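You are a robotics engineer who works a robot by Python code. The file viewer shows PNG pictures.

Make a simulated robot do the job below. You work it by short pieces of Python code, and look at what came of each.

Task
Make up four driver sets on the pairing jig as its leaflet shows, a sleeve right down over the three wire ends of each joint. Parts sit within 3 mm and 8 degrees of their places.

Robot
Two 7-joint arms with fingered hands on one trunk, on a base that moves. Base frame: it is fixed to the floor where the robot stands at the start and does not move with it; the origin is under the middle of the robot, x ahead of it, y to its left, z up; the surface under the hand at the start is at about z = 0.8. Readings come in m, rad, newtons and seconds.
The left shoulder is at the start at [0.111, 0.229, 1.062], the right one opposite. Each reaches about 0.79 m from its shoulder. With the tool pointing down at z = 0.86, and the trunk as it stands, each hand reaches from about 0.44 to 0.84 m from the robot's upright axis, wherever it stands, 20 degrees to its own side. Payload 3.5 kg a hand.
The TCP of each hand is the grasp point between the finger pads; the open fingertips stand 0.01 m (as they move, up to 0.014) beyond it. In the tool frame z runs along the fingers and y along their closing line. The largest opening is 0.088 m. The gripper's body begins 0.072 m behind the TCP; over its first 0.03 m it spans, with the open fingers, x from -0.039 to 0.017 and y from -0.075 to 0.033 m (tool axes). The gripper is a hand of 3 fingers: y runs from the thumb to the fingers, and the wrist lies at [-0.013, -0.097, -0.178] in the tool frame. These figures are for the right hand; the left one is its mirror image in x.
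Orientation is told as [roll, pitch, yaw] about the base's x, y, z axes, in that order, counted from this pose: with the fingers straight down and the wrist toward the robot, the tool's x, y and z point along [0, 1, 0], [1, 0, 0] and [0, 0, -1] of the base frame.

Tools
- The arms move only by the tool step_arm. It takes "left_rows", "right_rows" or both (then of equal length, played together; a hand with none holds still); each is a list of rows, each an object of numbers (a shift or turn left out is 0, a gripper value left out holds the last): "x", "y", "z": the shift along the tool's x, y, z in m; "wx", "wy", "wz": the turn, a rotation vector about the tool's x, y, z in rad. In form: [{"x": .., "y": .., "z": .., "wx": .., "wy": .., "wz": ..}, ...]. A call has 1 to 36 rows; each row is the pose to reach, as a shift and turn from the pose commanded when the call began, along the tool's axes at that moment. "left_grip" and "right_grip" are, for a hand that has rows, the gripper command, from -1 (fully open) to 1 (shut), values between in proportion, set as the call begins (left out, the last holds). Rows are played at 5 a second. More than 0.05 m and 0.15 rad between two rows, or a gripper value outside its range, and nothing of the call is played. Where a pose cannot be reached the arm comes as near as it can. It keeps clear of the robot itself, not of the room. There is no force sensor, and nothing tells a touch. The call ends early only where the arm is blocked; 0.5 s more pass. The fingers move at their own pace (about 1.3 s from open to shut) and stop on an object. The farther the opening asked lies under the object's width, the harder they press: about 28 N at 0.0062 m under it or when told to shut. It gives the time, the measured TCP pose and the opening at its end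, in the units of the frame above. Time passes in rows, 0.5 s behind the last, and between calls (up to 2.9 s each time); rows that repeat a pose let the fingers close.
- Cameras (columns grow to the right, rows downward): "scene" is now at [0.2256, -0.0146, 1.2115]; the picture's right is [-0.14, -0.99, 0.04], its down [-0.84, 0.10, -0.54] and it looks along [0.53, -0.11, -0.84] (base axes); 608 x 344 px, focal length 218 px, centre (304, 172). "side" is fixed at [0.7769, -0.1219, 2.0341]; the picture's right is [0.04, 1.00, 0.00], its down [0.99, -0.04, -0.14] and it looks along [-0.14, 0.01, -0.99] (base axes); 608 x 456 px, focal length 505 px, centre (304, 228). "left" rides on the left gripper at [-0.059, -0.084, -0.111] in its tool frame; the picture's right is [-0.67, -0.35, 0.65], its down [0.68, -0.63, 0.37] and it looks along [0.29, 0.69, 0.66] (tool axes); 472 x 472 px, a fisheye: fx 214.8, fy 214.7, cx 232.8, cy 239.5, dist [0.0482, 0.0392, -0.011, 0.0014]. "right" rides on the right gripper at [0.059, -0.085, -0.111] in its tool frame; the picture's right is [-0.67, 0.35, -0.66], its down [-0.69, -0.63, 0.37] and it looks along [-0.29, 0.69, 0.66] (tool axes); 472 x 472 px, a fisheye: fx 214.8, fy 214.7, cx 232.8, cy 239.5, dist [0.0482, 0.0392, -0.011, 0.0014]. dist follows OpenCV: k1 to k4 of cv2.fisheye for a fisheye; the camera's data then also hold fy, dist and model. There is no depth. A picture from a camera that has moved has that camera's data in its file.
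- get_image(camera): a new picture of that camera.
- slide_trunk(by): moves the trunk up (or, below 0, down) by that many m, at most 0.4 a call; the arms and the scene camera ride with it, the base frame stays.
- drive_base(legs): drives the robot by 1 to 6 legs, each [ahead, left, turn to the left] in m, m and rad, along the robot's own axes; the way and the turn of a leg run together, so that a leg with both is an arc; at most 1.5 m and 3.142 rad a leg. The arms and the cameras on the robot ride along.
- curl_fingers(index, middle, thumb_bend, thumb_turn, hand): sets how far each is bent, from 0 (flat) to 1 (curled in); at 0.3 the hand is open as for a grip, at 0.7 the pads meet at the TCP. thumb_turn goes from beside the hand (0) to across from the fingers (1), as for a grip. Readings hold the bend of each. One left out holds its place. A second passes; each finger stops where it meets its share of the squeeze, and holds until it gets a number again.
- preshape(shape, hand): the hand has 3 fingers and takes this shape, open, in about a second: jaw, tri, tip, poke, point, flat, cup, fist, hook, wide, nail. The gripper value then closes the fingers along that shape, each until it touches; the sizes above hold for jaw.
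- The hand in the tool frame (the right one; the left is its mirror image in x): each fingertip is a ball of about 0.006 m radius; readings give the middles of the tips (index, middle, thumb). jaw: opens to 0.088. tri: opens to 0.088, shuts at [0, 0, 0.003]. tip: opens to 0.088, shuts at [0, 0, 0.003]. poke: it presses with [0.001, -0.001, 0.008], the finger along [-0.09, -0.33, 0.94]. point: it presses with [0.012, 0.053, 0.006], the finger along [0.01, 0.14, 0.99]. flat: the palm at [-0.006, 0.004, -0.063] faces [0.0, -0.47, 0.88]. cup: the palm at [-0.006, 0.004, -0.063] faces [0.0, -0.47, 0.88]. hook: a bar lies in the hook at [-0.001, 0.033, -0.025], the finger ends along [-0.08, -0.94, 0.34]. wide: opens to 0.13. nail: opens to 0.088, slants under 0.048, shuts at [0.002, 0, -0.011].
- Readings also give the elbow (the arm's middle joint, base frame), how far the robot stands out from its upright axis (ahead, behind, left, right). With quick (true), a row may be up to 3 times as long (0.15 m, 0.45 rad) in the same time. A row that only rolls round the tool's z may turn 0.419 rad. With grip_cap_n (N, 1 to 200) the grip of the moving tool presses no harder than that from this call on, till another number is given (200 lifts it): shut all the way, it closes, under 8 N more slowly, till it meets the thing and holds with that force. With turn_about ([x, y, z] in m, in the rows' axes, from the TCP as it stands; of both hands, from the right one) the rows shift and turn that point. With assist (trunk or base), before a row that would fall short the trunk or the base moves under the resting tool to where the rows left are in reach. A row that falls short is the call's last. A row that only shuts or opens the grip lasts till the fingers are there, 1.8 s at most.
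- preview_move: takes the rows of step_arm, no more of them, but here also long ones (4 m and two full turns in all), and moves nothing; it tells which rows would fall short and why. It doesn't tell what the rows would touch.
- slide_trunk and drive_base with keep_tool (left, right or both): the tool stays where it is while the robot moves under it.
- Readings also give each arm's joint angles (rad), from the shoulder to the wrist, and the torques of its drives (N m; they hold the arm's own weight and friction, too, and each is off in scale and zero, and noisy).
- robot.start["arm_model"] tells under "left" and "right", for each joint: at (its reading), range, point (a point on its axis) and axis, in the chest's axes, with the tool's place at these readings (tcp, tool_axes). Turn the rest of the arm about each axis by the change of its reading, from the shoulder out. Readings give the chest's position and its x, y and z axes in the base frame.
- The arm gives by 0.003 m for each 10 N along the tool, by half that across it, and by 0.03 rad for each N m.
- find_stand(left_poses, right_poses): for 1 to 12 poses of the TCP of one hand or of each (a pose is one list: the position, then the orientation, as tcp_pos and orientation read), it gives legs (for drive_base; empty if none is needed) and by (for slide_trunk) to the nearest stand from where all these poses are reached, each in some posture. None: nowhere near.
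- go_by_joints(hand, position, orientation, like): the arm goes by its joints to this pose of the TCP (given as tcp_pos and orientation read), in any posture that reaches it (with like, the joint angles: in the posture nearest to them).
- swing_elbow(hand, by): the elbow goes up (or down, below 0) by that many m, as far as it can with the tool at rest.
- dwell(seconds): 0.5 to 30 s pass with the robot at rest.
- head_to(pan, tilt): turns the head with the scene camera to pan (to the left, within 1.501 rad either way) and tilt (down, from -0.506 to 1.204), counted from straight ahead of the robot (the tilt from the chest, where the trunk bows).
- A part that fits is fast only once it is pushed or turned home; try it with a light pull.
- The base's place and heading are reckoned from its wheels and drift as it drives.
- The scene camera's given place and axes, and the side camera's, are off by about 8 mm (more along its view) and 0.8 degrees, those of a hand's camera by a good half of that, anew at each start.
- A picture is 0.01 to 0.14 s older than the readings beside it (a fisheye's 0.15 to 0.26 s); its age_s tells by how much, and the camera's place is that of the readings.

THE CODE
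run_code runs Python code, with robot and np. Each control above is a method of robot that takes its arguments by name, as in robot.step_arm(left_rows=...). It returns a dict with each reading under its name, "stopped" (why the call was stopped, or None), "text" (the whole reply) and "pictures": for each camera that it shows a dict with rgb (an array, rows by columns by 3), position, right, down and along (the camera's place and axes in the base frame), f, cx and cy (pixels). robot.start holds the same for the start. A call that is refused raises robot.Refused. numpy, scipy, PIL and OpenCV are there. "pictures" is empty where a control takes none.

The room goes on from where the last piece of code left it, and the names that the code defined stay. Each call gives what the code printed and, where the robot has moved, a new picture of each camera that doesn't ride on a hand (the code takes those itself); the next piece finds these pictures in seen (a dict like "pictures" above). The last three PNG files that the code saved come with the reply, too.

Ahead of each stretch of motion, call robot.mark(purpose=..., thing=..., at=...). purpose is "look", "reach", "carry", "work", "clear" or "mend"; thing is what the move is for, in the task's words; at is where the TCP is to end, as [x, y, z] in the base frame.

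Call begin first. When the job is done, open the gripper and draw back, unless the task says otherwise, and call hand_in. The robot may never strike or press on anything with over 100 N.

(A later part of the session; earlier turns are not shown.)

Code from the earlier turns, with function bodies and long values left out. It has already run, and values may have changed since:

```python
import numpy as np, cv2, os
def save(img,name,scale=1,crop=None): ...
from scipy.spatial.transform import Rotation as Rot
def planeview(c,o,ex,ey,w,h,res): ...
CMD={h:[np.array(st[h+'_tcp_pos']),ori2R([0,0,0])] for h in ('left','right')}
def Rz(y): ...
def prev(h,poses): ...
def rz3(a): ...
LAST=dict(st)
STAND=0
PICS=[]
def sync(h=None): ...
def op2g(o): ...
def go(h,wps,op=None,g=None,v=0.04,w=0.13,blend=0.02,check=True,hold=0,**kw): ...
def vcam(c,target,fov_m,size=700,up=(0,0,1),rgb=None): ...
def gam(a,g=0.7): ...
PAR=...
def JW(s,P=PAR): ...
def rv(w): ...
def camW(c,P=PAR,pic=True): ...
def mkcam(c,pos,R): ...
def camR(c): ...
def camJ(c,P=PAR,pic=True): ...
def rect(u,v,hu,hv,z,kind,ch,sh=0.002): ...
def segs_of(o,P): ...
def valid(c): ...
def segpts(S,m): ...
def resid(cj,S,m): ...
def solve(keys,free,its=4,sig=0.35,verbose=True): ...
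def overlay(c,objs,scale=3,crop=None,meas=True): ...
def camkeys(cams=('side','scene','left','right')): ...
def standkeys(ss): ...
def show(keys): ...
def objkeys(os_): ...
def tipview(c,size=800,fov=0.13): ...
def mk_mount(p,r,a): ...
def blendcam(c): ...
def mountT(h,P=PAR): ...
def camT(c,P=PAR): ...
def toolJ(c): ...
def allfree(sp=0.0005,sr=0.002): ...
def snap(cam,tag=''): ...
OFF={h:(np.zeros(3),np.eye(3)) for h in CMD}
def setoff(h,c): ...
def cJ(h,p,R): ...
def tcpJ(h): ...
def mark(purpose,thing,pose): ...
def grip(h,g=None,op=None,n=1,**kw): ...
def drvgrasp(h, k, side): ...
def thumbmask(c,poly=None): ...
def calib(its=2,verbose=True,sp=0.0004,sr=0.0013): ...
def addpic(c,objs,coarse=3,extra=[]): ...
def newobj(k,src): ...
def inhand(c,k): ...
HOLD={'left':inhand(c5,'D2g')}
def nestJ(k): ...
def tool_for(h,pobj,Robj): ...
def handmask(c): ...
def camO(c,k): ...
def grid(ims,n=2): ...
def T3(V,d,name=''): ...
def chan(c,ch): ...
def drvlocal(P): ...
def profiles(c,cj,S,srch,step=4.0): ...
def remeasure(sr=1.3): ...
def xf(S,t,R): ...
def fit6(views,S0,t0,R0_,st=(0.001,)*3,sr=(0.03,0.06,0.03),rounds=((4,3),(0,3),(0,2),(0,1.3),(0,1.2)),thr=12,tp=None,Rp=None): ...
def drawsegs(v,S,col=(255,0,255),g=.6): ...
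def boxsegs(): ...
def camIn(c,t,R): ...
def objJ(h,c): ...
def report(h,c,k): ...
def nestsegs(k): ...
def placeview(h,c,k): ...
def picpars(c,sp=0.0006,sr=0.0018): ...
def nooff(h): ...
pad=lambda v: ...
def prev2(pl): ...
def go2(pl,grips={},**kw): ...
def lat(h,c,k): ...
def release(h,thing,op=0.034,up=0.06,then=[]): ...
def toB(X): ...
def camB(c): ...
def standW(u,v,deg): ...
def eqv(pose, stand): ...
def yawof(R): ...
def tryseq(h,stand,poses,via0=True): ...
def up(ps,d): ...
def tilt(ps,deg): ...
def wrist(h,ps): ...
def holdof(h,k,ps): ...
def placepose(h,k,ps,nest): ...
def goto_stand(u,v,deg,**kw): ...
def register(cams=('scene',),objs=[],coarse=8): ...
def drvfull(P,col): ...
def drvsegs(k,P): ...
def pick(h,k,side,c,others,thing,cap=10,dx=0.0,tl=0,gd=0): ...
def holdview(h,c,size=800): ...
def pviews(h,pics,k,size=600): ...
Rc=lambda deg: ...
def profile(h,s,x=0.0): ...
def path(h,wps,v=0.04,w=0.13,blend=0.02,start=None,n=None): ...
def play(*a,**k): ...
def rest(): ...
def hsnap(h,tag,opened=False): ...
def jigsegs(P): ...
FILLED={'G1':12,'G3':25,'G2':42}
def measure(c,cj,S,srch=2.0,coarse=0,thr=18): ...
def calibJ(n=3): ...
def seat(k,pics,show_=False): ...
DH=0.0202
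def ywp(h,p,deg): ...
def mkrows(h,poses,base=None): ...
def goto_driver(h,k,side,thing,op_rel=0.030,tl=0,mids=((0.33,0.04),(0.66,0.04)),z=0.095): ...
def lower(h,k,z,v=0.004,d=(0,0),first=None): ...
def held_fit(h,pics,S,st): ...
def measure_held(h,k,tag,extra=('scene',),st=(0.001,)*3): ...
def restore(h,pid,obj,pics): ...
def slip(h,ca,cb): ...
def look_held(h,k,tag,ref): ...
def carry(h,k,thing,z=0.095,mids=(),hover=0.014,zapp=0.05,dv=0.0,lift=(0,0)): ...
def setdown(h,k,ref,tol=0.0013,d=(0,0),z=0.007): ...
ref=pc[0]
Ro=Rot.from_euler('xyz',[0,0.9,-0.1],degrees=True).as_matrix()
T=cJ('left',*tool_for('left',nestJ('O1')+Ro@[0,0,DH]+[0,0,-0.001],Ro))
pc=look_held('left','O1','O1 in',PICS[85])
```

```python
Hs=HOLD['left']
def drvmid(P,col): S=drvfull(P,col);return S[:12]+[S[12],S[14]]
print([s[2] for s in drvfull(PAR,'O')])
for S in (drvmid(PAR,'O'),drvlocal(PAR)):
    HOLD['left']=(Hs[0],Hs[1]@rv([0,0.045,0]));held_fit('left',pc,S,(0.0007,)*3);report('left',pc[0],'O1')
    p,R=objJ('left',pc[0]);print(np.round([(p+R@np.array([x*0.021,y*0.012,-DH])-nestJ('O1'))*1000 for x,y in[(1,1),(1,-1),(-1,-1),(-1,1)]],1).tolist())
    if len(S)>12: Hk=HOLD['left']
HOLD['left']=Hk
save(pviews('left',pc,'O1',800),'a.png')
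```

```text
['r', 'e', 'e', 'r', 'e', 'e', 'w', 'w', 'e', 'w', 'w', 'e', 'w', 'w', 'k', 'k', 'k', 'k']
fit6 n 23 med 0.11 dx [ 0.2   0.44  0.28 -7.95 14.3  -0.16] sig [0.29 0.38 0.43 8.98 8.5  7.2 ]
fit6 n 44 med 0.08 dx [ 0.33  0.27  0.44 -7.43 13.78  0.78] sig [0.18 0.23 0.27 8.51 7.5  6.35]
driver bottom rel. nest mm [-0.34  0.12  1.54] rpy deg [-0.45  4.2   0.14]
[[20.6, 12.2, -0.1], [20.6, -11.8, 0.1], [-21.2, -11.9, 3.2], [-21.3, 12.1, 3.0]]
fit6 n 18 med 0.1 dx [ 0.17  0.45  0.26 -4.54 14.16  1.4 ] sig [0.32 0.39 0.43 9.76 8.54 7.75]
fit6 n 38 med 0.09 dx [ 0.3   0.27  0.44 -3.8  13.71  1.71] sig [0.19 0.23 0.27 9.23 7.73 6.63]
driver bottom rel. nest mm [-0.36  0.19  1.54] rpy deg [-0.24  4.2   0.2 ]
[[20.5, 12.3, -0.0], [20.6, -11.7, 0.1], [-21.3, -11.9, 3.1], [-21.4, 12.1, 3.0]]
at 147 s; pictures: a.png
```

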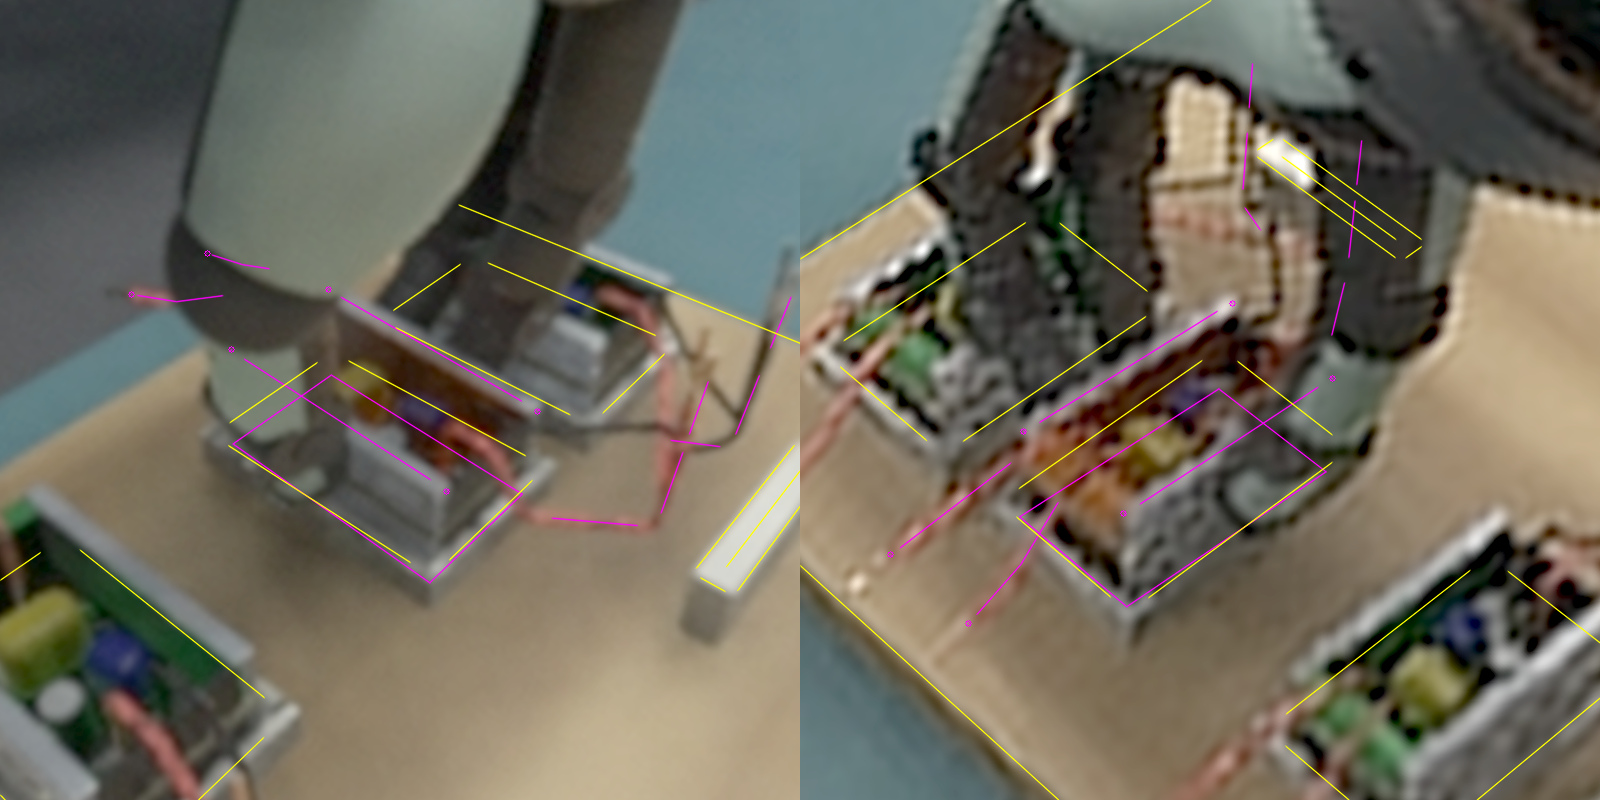

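```python
p0,R0_=CMD['left'];Rj,tj=JW(STAND)
W=[(p0+Rj@np.array(d),R0_) for d in ([0.0008,-0.0002,0.0015],[0.0012,-0.0002,0.0015],[0.0010,-0.0002,0.0],[0.0005,-0.0002,-0.0012])]
mark('mend','orange driver',W[-1])
go2({'left':W})
pc=look_held('left','O1','O1 in2',PICS[87]);held_fit('left',pc,drvmid(PAR,'O'),(0.0007,)*3);report('left',pc[0],'O1');save(pviews('left',pc,'O1',800),'a.png')
```

```text
left t 148.0 tcp [ 0.4594 -0.0726  0.8311] ori [ 0.194 -0.024  1.806] err mm [-0.   1.4  4.5] rot mrad [-1.  2.  2.] open 0.0181
89 O1 in2 {'jig': (127, 0.07)} [ 0.46 -0.33 -0.37  0.97  1.37 -0.69]
90 O1 in2 {'jig': (175, 0.08)} [ 0.32 -0.04  0.26 -0.19  0.5  -0.26]
slip px [(0.4, 0.2, 0.99), (-0.8, -0.2, 0.97)]
driver bottom rel. nest mm [-0.18  0.08  0.97] rpy deg [-0.14  4.23  0.17]
offset mm [-0.1 -0.7 -4.2] mrad [-1.1 -5.4 -1.3]
fit6 n 23 med 0.09 dx [ -0.26   0.12   0.21 -11.35 -22.91  -1.76] sig [0.29 0.38 0.43 8.5  8.36 7.43]
fit6 n 43 med 0.11 dx [ -0.23   0.11   0.26 -10.6  -24.85  -4.85] sig [0.18 0.22 0.26 8.05 7.14 6.2 ]
driver bottom rel. nest mm [ 0.1  -0.02  1.22] rpy deg [-0.76  2.8  -0.1 ]
at 149 s; pictures: scene, side, a.png
```

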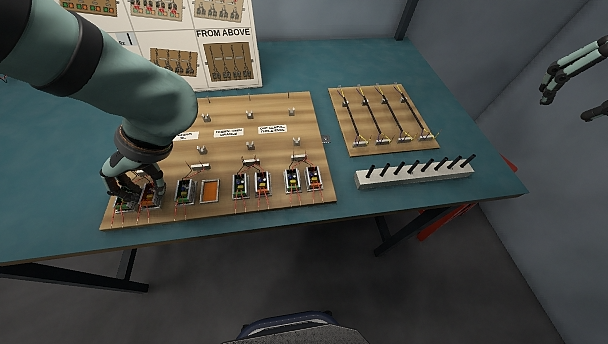

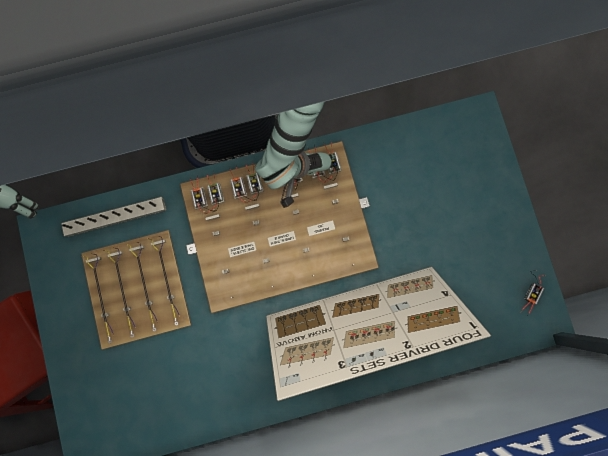

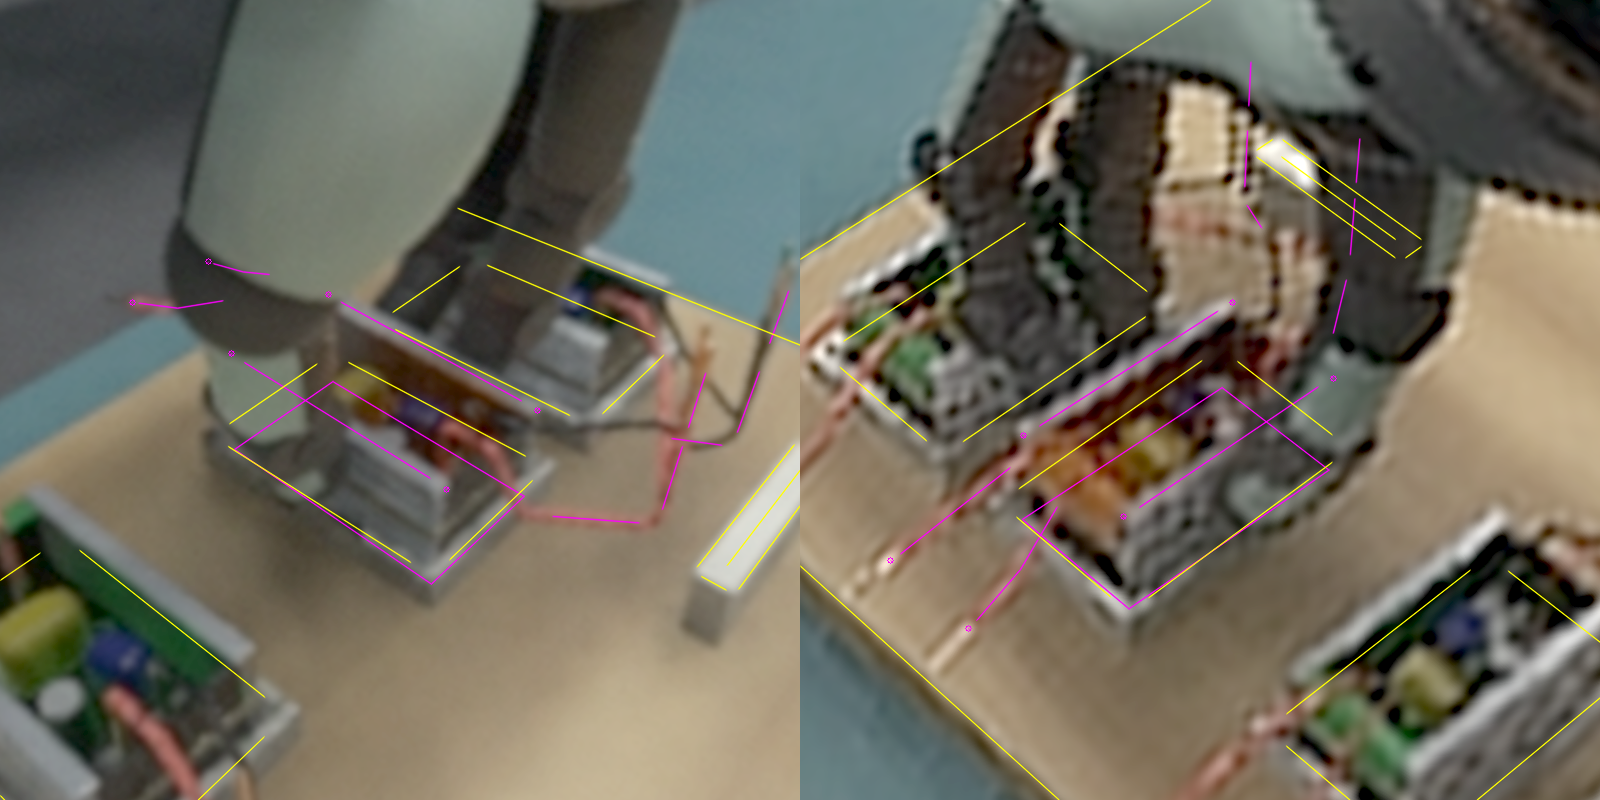

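```python
p0,R0_=CMD['left'];st0=(p0+[0,0,0.003],R0_);Rr=rz3(-0.03)@R0_
mark('clear','orange driver',p0+[0,0,0.05])
r=go2({'left':[st0]*3+path('left',[(p0+[0,0,0.03],R0_),(p0+Rj@[0.01,0,0.06],Rr)],v=0.014,start=st0)},{'left':op2g(0.029)})
c=hsnap('left','O1 done');addpic(c,['jig'],3);s=snap('scene','O1 done');addpic(s,['jig'],2)
def seat(k,pics,mid=True):
    S=drvmid(PAR,k[0]) if mid else drvfull(PAR,k[0])
    t,R=fit6([(c,camJ(c)) for c in pics],S,nestJ(k)+[0,0,DH+0.0003],np.eye(3),st=(0.003,)*3,sr=(0.02,0.04,0.06),rounds=((2,2),(0,1.5),(0,1.2)))
    f=lambda n:(t+R@np.array([PAR[k[0]+n+'x'],PAR[k[0]+n+'y'],0.02])-[0,nestJ(k)[1]-(1 if k[0]=='G' else -1)*PAR['np'],0])[:2]
    print(k,'top centre rel. nest mm',np.round((t-nestJ(k))*1000,2),'rpy deg',np.round(Rot.from_matrix(R).as_euler('xyz',degrees=True),2),'black',np.round(f('k')*1000,1),'red',np.round(f('r')*1000,1));return t,R
a=seat('O1',[c,s]);b=seat('G1',[c,s]);seat('G2',[c,s])
save(np.hstack([drawsegs(vcam(camJ(x),[-0.1,0.145,0.02],0.14,800),xf(drvmid(PAR,'O'),*a)+xf(drvmid(PAR,'G'),*b)) for x in (c,s)]),'a.png')
```

```text
left t 150.8 tcp [ 0.4693 -0.0711  0.886 ] ori [ 0.194 -0.026  1.776] err mm [ 0.1  0.8 -0.6] rot mrad [1. 3. 2.] open 0.0288
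91 O1 done {'jig': (126, 0.06)} [-0.59 -0.21  0.14  0.24 -1.42 -0.02]
92 O1 done {'jig': (202, 0.09)} [ 0.41 -0.13  0.39 -0.11  0.63  0.12]
fit6 n 58 med 0.08 dx [ 0.25 -0.62  0.2  -5.98  4.07  3.19] sig [0.19 0.22 0.35 9.94 8.27 5.53]
O1 top centre rel. nest mm [ 0.25 -0.62 20.7 ] rpy deg [-0.34  0.23  0.18] black [-70.5  10.5] red [-70.6 -13.5]
fit6 n 55 med 0.08 dx [0.4  0.32 0.07 3.28 1.78 0.53] sig [ 0.22  0.28  0.34 10.6   9.97  7.67]
G1 top centre rel. nest mm [ 0.4   0.32 20.57] rpy deg [0.19 0.1  0.03] black [-70.5  13.3] red [-70.4 -10.5]
fit6 n 69 med 0.1 dx [-0.05  0.33 -0.01 -2.51 -6.18 -2.24] sig [ 0.16  0.09  0.26 12.13  5.73  2.85]
G2 top centre rel. nest mm [-0.05  0.33 20.49] rpy deg [-0.14 -0.35 -0.13] black [-71.1  13.3] red [-71.1 -10.5]
at 151 s; pictures: scene, side, a.png
```

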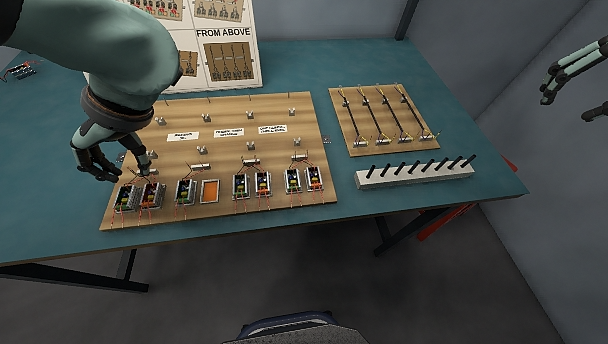

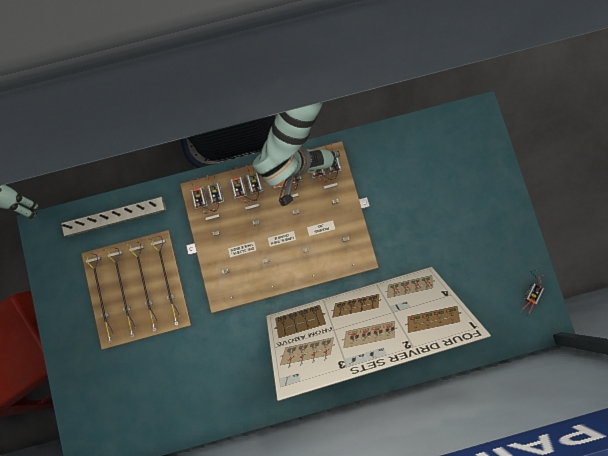

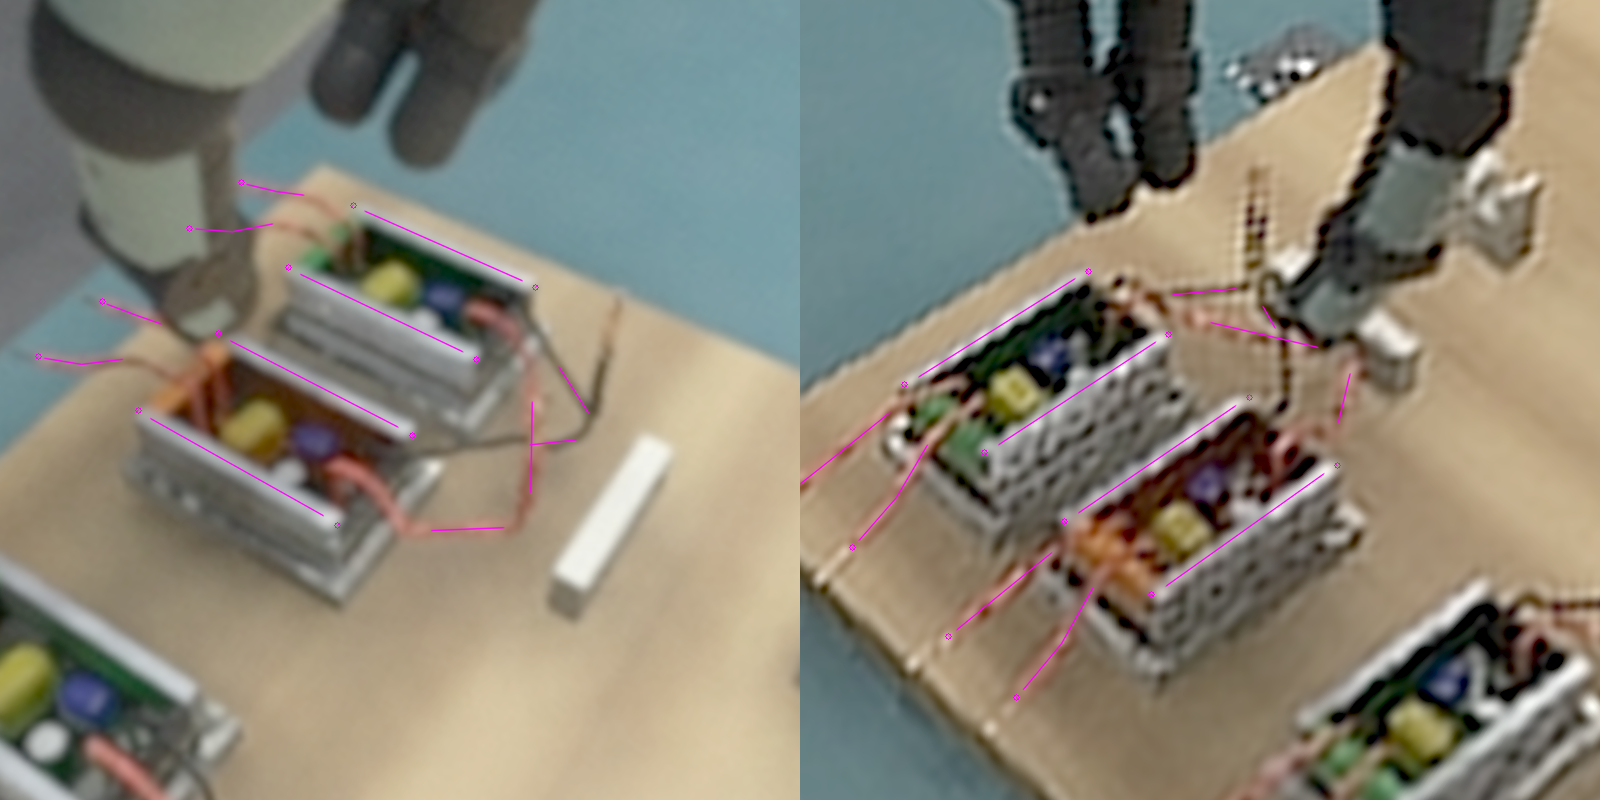

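```python
g7=drvgrasp('left','D7',-1)
cands=[(-0.47,0.22,0),(-0.47,0.27,-8),(-0.47,0.30,-15),(-0.48,0.30,-20),(-0.47,0.25,-12)]
okc=[]
for sd_ in cands:
    ok,t=tryseq('left',sd_,[up(g7,0.08),g7]);print(sd_,ok,'' if ok else t[27:140]);okc.append(ok)
```

```text
(-0.47, 0.22, 0) False  row 1, 2 (row 1: the arm is stretched; short by 0.008 m and 0.017 rad; the last pose is in reach with the trunk 
(-0.47, 0.27, -8) True 
(-0.47, 0.3, -15) True 
(-0.48, 0.3, -20) True 
(-0.47, 0.25, -12) True
at 151 s; pictures: scene, side
```

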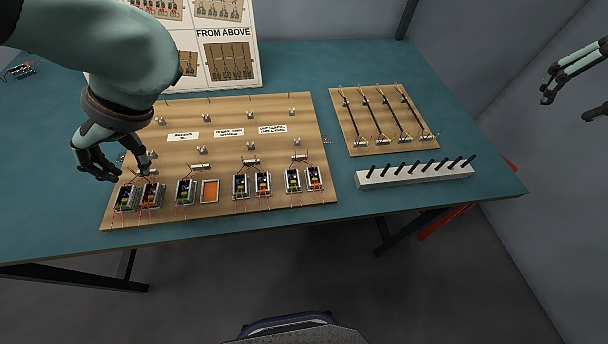

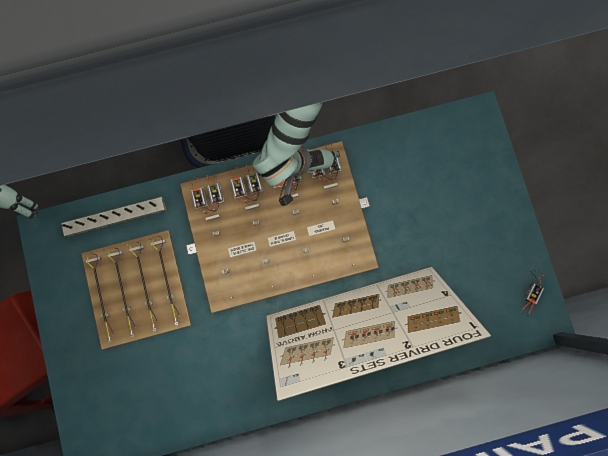

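```python
nooff('left');mark('reach','orange driver',cJ('left',*g7))
if go('left',[cJ('left',[-0.02,0.22,0.12],Rz(np.radians(58)))],op=0.044):
    goto_stand(-0.47,0.28,-12);sync()
    pics=register(('scene','right'),['D7'])
    Hv=cJ('left',*up(g7,0.045))
    if go('left',[cJ('left',[0.28,0.53,0.095],g7[1]),Hv],blend=0.04):
        cA=hsnap('left','D7 hover',True);addpic(cA,['jig','D7'],3,extra=objkeys(['D7']));show(objkeys(['D7']));save(overlay(cA,['jig','D7'],2.2),'a.png')
```

```text
left t 153.0 tcp [0.5334 0.0352 0.9298] ori [-0.001 -0.002  1.23 ] err mm [ 0.3  2.  -0.7] rot mrad [ 2. -2.  1.] open 0.0426
base [ 0.0773 -0.0132  0.003 ] stopped None
left cmd-tcp mm [-3.6 -0.4 -1. ]
right cmd-tcp mm [-3.2  0.2 -1. ]
{(93, 'jig'): (223, 0.07), (93, 'D7'): (20, 0.14), (94, 'jig'): (205, 0.09), (94, 'D7'): (4, 0.21)}
s4_0=599.46(0.52) s4_1=-184.11(0.57) s4_2=213.65(1.29)
base in J [-0.4741  0.2775 -0.8105] -12.069436716444079
left t 158.3 tcp [0.7974 0.4259 0.8615] ori [0.001 0.    1.015] err mm [-0.8  0.5  0.1] rot mrad [1. 1. 1.] open 0.0426
95 D7 hover {'D7': (41, 0.07)} [-0.   -0.01  0.2   0.23  0.21 -0.01]
D7_0=323.04(1.16) D7_1=554.59(1.19) D7_2=2374.63(5.80)
at 159 s; pictures: scene, side, a.png
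```

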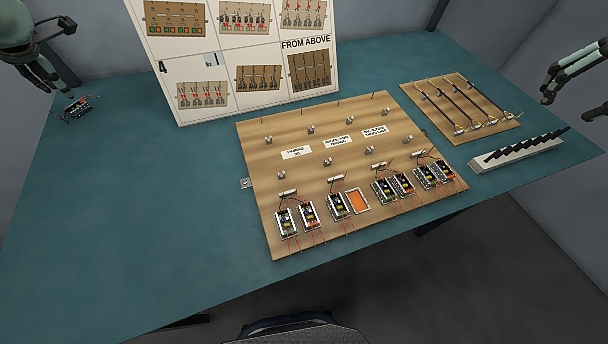

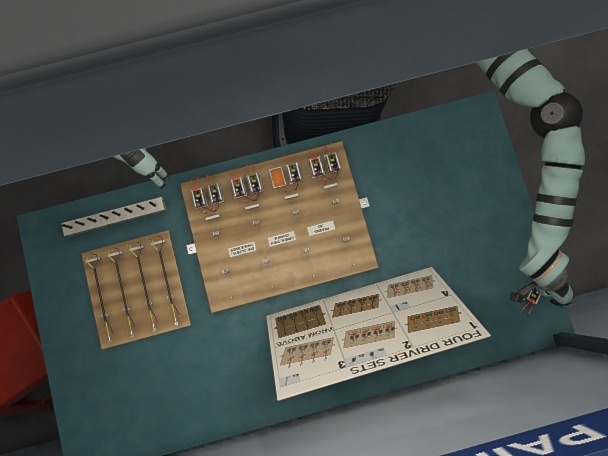

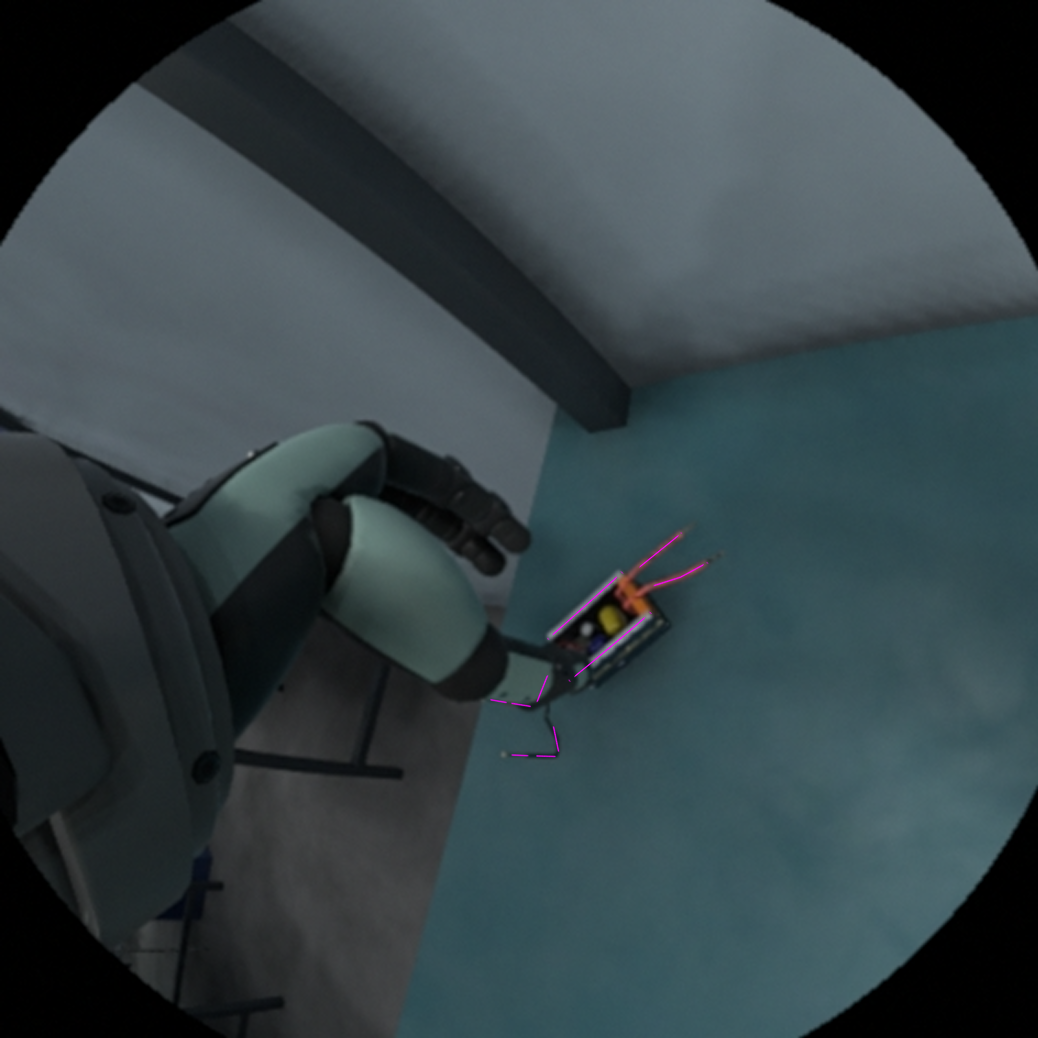

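```python
cB=pick('left','D7',-1,cA,[],'orange driver',gd=-0.0005)
HOLD['left']=fit6([(cB,camT(cB))],drvfull(PAR,'O'),*HOLD['left'],st=(0.0007,)*3,sr=(0.015,0.015,0.06))
def topJ(c,z,u0,u1,v0,v1,res,g=None):
    im=planeview(camJ(c),(u1,v1,z),(0,-1,0),(-1,0,0),v1-v0,u1-u0,res);im=np.ascontiguousarray(gam(im,g) if g else im)
    stp=0.02 if (u1-u0)<0.25 else 0.05
    for u in np.arange(np.ceil(u0/stp)*stp,u1,stp):
        y=int((u1-u)/res);cv2.line(im,(0,y),(12,y),(255,255,0));cv2.putText(im,'%d'%round(u*1000),(14,y+4),0,0.4,(255,255,0))
    for v in np.arange(np.ceil(v0/stp)*stp,v1,stp):
        x=int((v1-v)/res);cv2.line(im,(x,0),(x,12),(255,255,0));cv2.putText(im,'%d'%round(v*1000),(x-14,24),0,0.4,(255,255,0))
    return im
rr=PICS[94]
save(np.hstack([topJ(c,0.008,-0.17,0.2,-0.53,-0.22,0.0005) for c in (PICS[0],PICS[92],rr)]),'a.png')
save(rr['rgb'],'b.png',2.5)
```

```text
offset mm [ 0.6 -0.4 -1.2] mrad [-2.6  0.9  0.4]
left t 159.8 tcp [0.7999 0.4261 0.8145] ori [ 0.001 -0.002  1.015] err mm [ 0.5  0.1 -1.2] rot mrad [ 5. -1. -3.] open 0.0426
left t 161.5 tcp [0.7999 0.426  0.8146] ori [ 0.001 -0.002  1.015] err mm [ 0.5 -0.  -1.1] rot mrad [ 5. -1. -3.] open 0.0204
[[-0.0051, 0.0151, 0.0034], [0.0088, 0.0154, 0.0027], [0.0005, -0.0183, 0.0024]]
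96 D7 gripped {'D7g': (43, 0.11)} [ 0.02  0.04  0.57  0.56 -0.08 -0.02]
hold [ 0.0016 -0.0014 -0.0038] [-179.8379   -0.0157    0.4031]
offset mm [0.3 0.4 0.6] mrad [-5.2  2.1  3.6]
fit6 n 46 med 0.12 dx [ 0.05 -0.09 -0.07 -0.17 -4.18  2.05] sig [0.17 0.22 0.27 6.88 7.81 5.63]
at 162 s; pictures: scene, side, a.png, b.png
```

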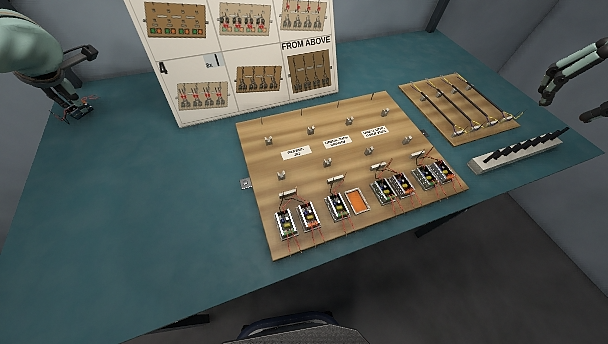

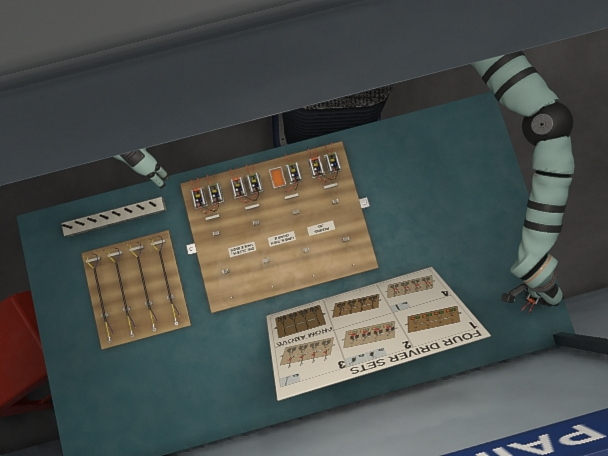

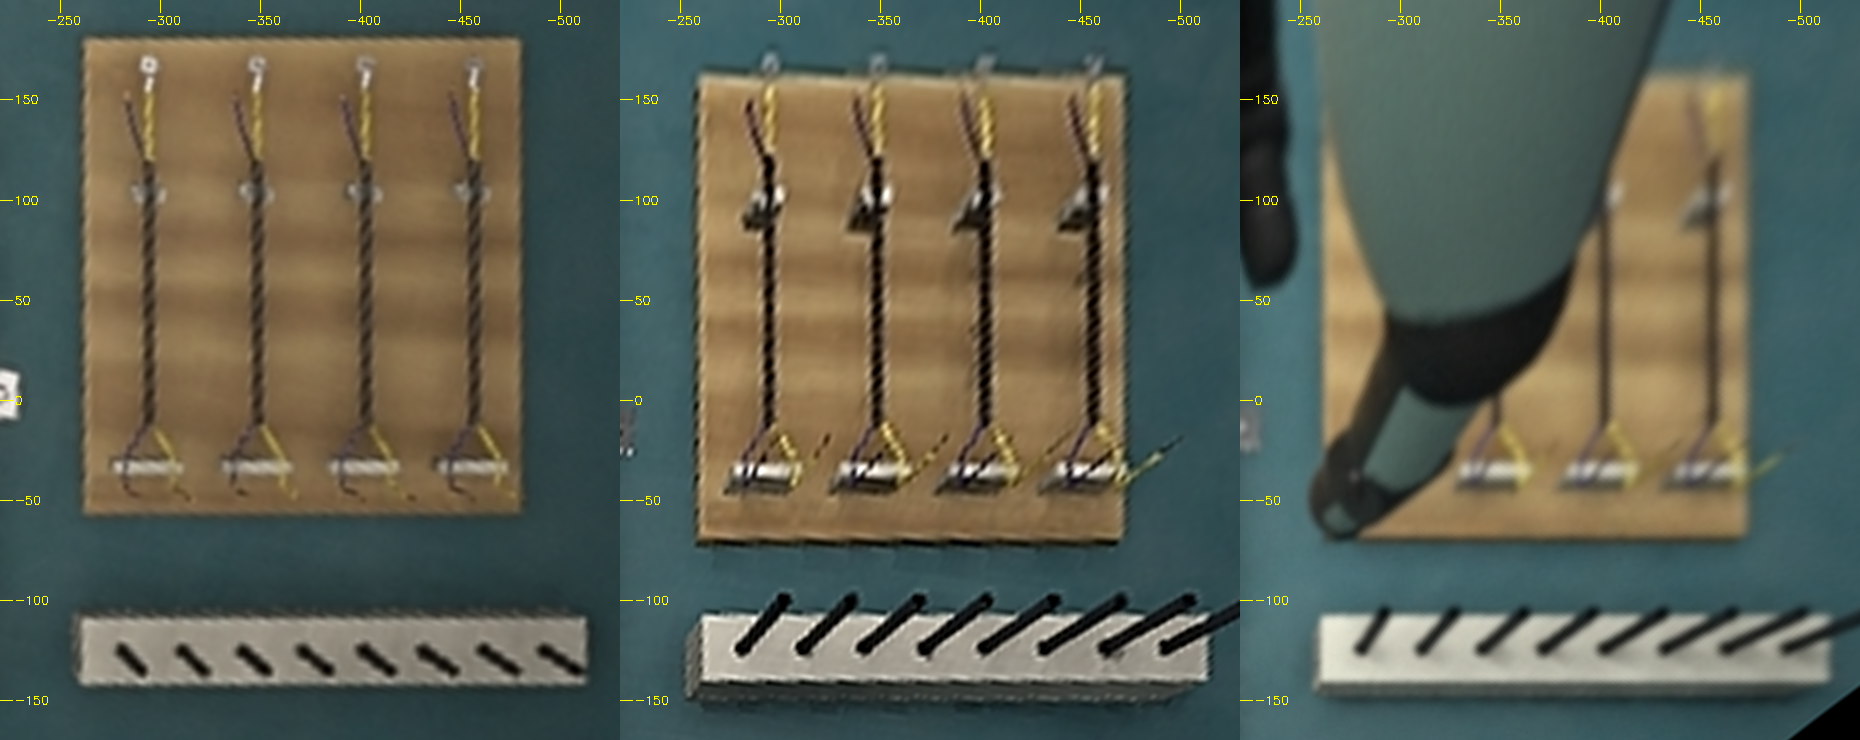

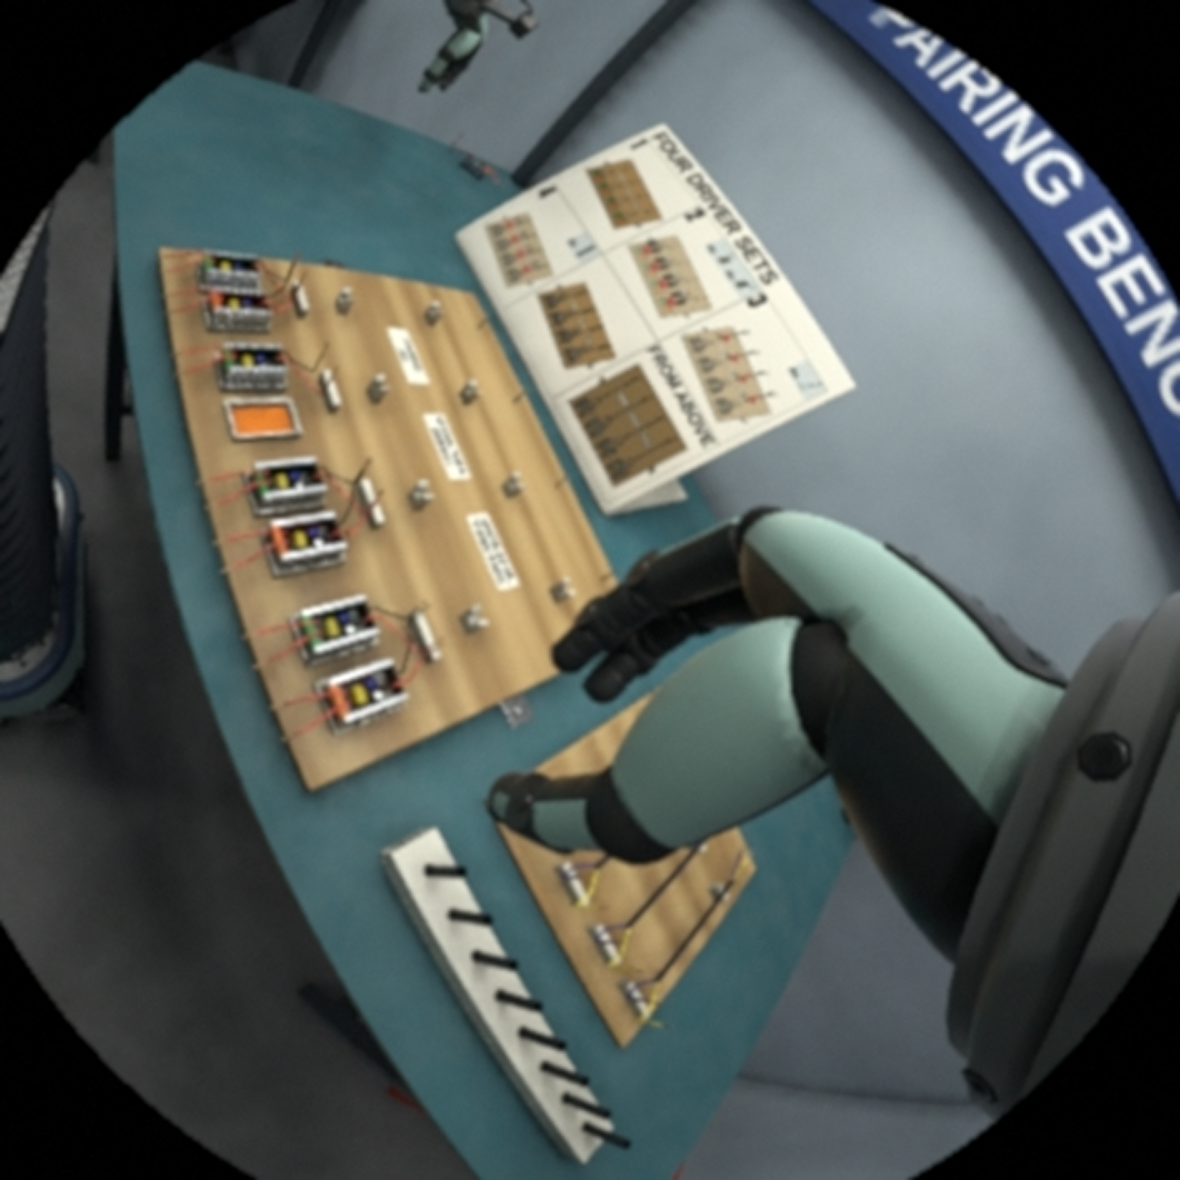

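```python
R90=Rz(np.pi/2)
tests={'c1':([0.054,-0.294,0.01],R90),'c4':([0.054,-0.456,0.01],R90),'p1':([0.029,0.15,0.018],R90),'p4':([0.029,-0.15,0.018],R90)}
for y in (30,60):
    for n,p in dict(s1=[-0.125,-0.28,0.05],s8=[-0.125,-0.49,0.05],j1=[-0.07,0.162,0.055],j8=[-0.07,-0.162,0.055]).items(): tests[n+'_%d'%y]=(p,Rz(np.radians(y)))
for sd_ in [(-0.51,-0.07,0),(-0.53,-0.07,0),(-0.53,-0.03,0),(-0.52,-0.11,0),(-0.53,-0.07,8)]:
    print(sd_,'fail:',[k for k,ps in tests.items() if not tryseq('right',sd_,[up(ps,0.07),ps])[0]],tryseq('left',sd_,[(nestJ('O2')+[0,0,0.09],Rz(-np.pi/2)),(nestJ('O2')+[0,0,0.016],Rz(-np.pi/2))])[0])
```

```text
(-0.51, -0.07, 0) fail: ['s1_30'] True
(-0.53, -0.07, 0) fail: [] True
(-0.53, -0.03, 0) fail: [] True
(-0.52, -0.11, 0) fail: ['p1', 's1_30', 'j1_30'] True
(-0.53, -0.07, 8) fail: ['s1_30'] True
at 162 s; pictures: scene, side
```

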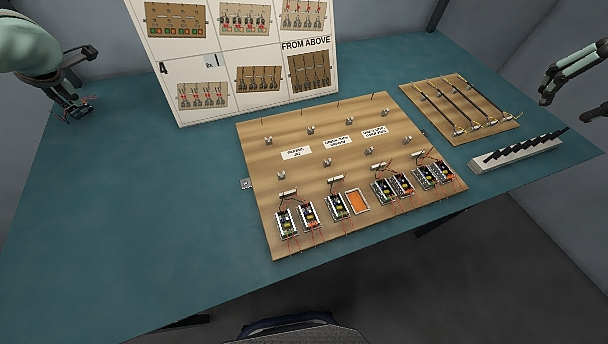

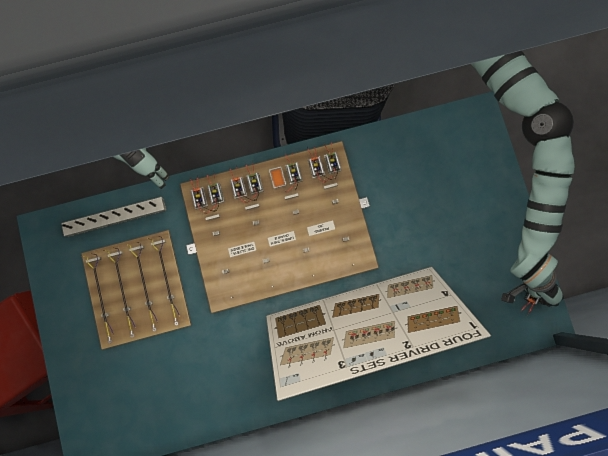

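```python
p,R=toolJ(cB);Rc=lambda deg:rz3(np.radians(deg))@R
mark('carry','orange driver',cJ('left',*tool_for('left',nestJ('O2')+[0,0,DH],np.eye(3))))
FILLED['O2']=len(PICS)+2
r=go('left',[cJ('left',p+[-0.003,0,0.055],R),cJ('left',[0.18,0.48,0.10],Rc(-35)),cJ('left',[0.0,0.30,0.11],Rc(-115))],blend=0.03,w=0.135)
if r:
    goto_stand(-0.53,-0.05,0);sync()
    pics=register(('scene','right'),[])
    OFF['left']=(np.array([0,0,-0.0005]),np.eye(3))
    T=cJ('left',*tool_for('left',nestJ('O2')+[0,-0.0045,DH+0.014],np.eye(3)))
    pa=path('left',[up(T,0.055)],v=0.03);pb=path('left',[T],v=0.018,start=pa[-1])
    if go2({'left':pa+pb}):
        pc=measure_held('left','O2','O2 hover');save(pviews('left',pc,'O2',800),'a.png')
```

```text
left t 166.1 tcp [0.5353 0.1072 0.9207] ori [-0.003 -0.006 -0.99 ] err mm [-0.8 -2.2 -0.4] rot mrad [ 1. -1. -1.] open 0.0205
base [ 0.0936 -0.3422  0.217 ] stopped None
left cmd-tcp mm [ 5.7 -3.1  1.2]
right cmd-tcp mm [ 4.9 -4.3 -0.4]
{(97, 'jig'): (211, 0.08), (98, 'jig'): (162, 0.09)}
s5_0=596.47(0.64) s5_1=-176.81(0.62) s5_2=217.86(1.54)
base in J [-0.5267 -0.0526 -0.8105] -0.04954345050077149
left t 171.5 tcp [ 0.4791 -0.1817  0.8419] ori [-0.008  0.003 -1.347] err mm [ 1.7 -2.3  1.5] rot mrad [5. 5. 1.] open 0.0184
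99 O2 hover {'jig': (164, 0.15)} [-0.22  0.33 -0.55  0.52 -0.71 -0.66]
100 O2 hover {'jig': (196, 0.08)} [-0.04  0.09  0.35  0.13  0.48  0.35]
fit6 n 41 med 0.07 dx [ 0.   -0.55 -0.29  3.4  -6.69 28.68] sig [0.23 0.26 0.32 7.07 9.72 7.14]
fit6 n 62 med 0.09 dx [-0.09 -0.43 -0.14  4.98 -4.14 26.27] sig [0.16 0.11 0.15 6.48 5.57 3.47]
driver bottom rel. nest mm [ 0.5  -7.98 13.97] rpy deg [0.59 0.   1.52]
offset mm [-1.3  3.  -0.6] mrad [-4.1 -5.4 -0.3]
at 172 s; pictures: scene, side, a.png
```

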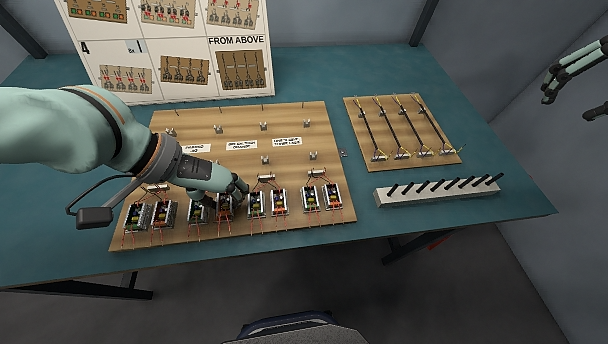

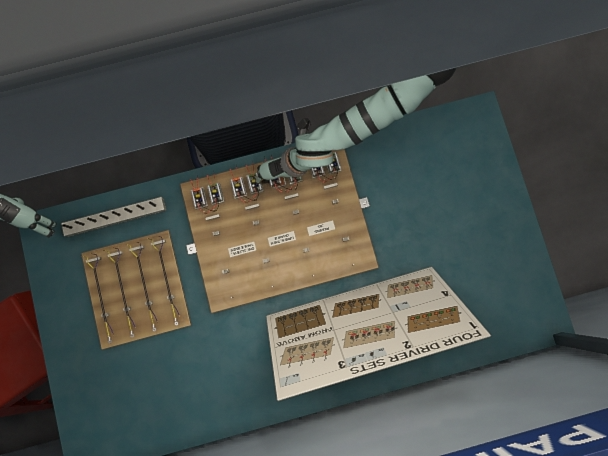

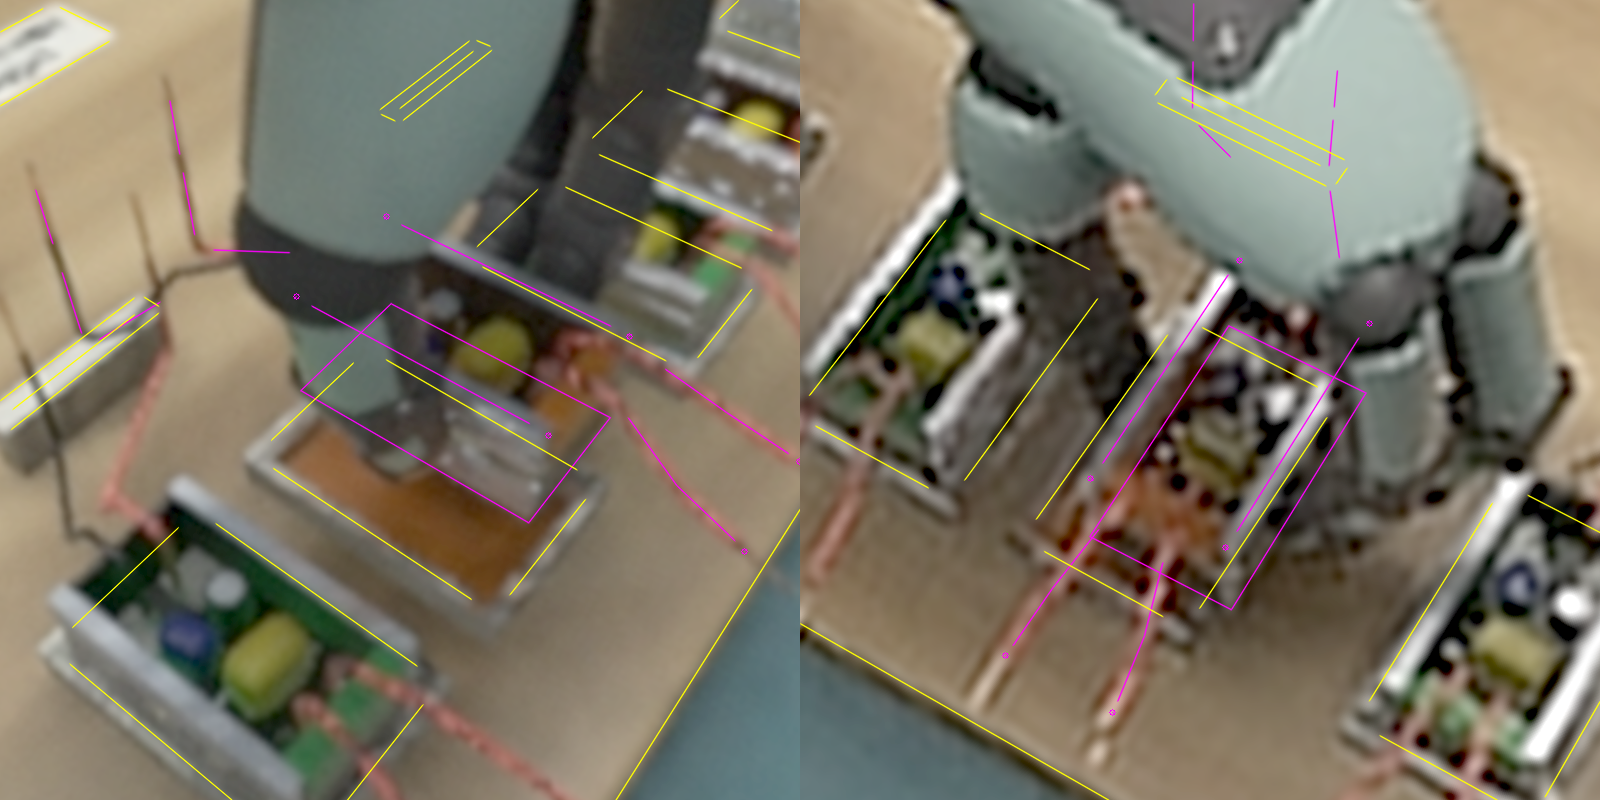

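```python
def setdown(h,k,ref,tol=0.0013,d=(0,0),z=0.007,d2=(0.0002,0)):
    T=cJ(h,*tool_for(h,nestJ(k)+[d[0],d[1],DH+z],np.eye(3)))
    if not go(h,[up(T,0.002),T],v=0.003,blend=0): return
    pc=look_held(h,k,k+' low',ref);e=lat(h,pc[0],k);ims=[pviews(h,pc,k)];ok=False
    if np.abs(e[:2]).max()<tol and lower(h,k,-0.0008,0.003,d2):
        pc=look_held(h,k,k+' in',pc[0]);ims.append(pviews(h,pc,k));ok=lat(h,pc[0],k)[2]<0.001
    save(np.vstack(ims),'a.png');return ok
print(setdown('left','O2',pc[0],d=(0.0002,-0.0012),tol=0.0018))
```

```text
left t 173.4 tcp [ 0.4752 -0.1749  0.8348] ori [-0.003 -0.003 -1.369] err mm [-0.3 -2.2  1.3] rot mrad [10.  1.  6.] open 0.0184
101 O2 low {'jig': (164, 0.13)} [ 0.51 -0.78  0.35  6.19 -2.25 -2.32]
102 O2 low {'jig': (197, 0.09)} [0.04 0.1  0.3  0.16 0.58 0.02]
slip px [(0.0, 0.2, 0.95), (-0.2, 0.0, 0.87), (0.0, 0.0, 0.92), (-0.8, 0.4, 0.97)]
driver bottom rel. nest mm [-1.03 -1.12  7.18] rpy deg [ 0.01 -0.24  0.11]
offset mm [ 0.   3.2 -0.8] mrad [-5.2 -1.4 -2.3]
left t 175.1 tcp [ 0.4765 -0.1746  0.8289] ori [-0.008 -0.01  -1.377] err mm [-0.1 -3.3  3.4] rot mrad [ 3.  1. -1.] open 0.0189
103 O2 in {'jig': (157, 0.12)} [-0.18  0.4  -0.46  0.33 -0.28 -0.7 ]
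104 O2 in {'jig': (197, 0.09)} [0.01 0.13 0.27 0.21 0.43 0.14]
slip px [(0.0, 0.2, 0.92), (1.4, 0.4, 0.8), (3.4, 1.8, 0.97), (2.8, 2.4, 0.96)]
driver bottom rel. nest mm [ 0.1  -0.14  1.  ] rpy deg [-0.2  -0.03 -0.2 ]
offset mm [ 0.1  3.3 -2.6] mrad [-2.  -0.1  1.3]
False
at 176 s; pictures: scene, side, a.png
```

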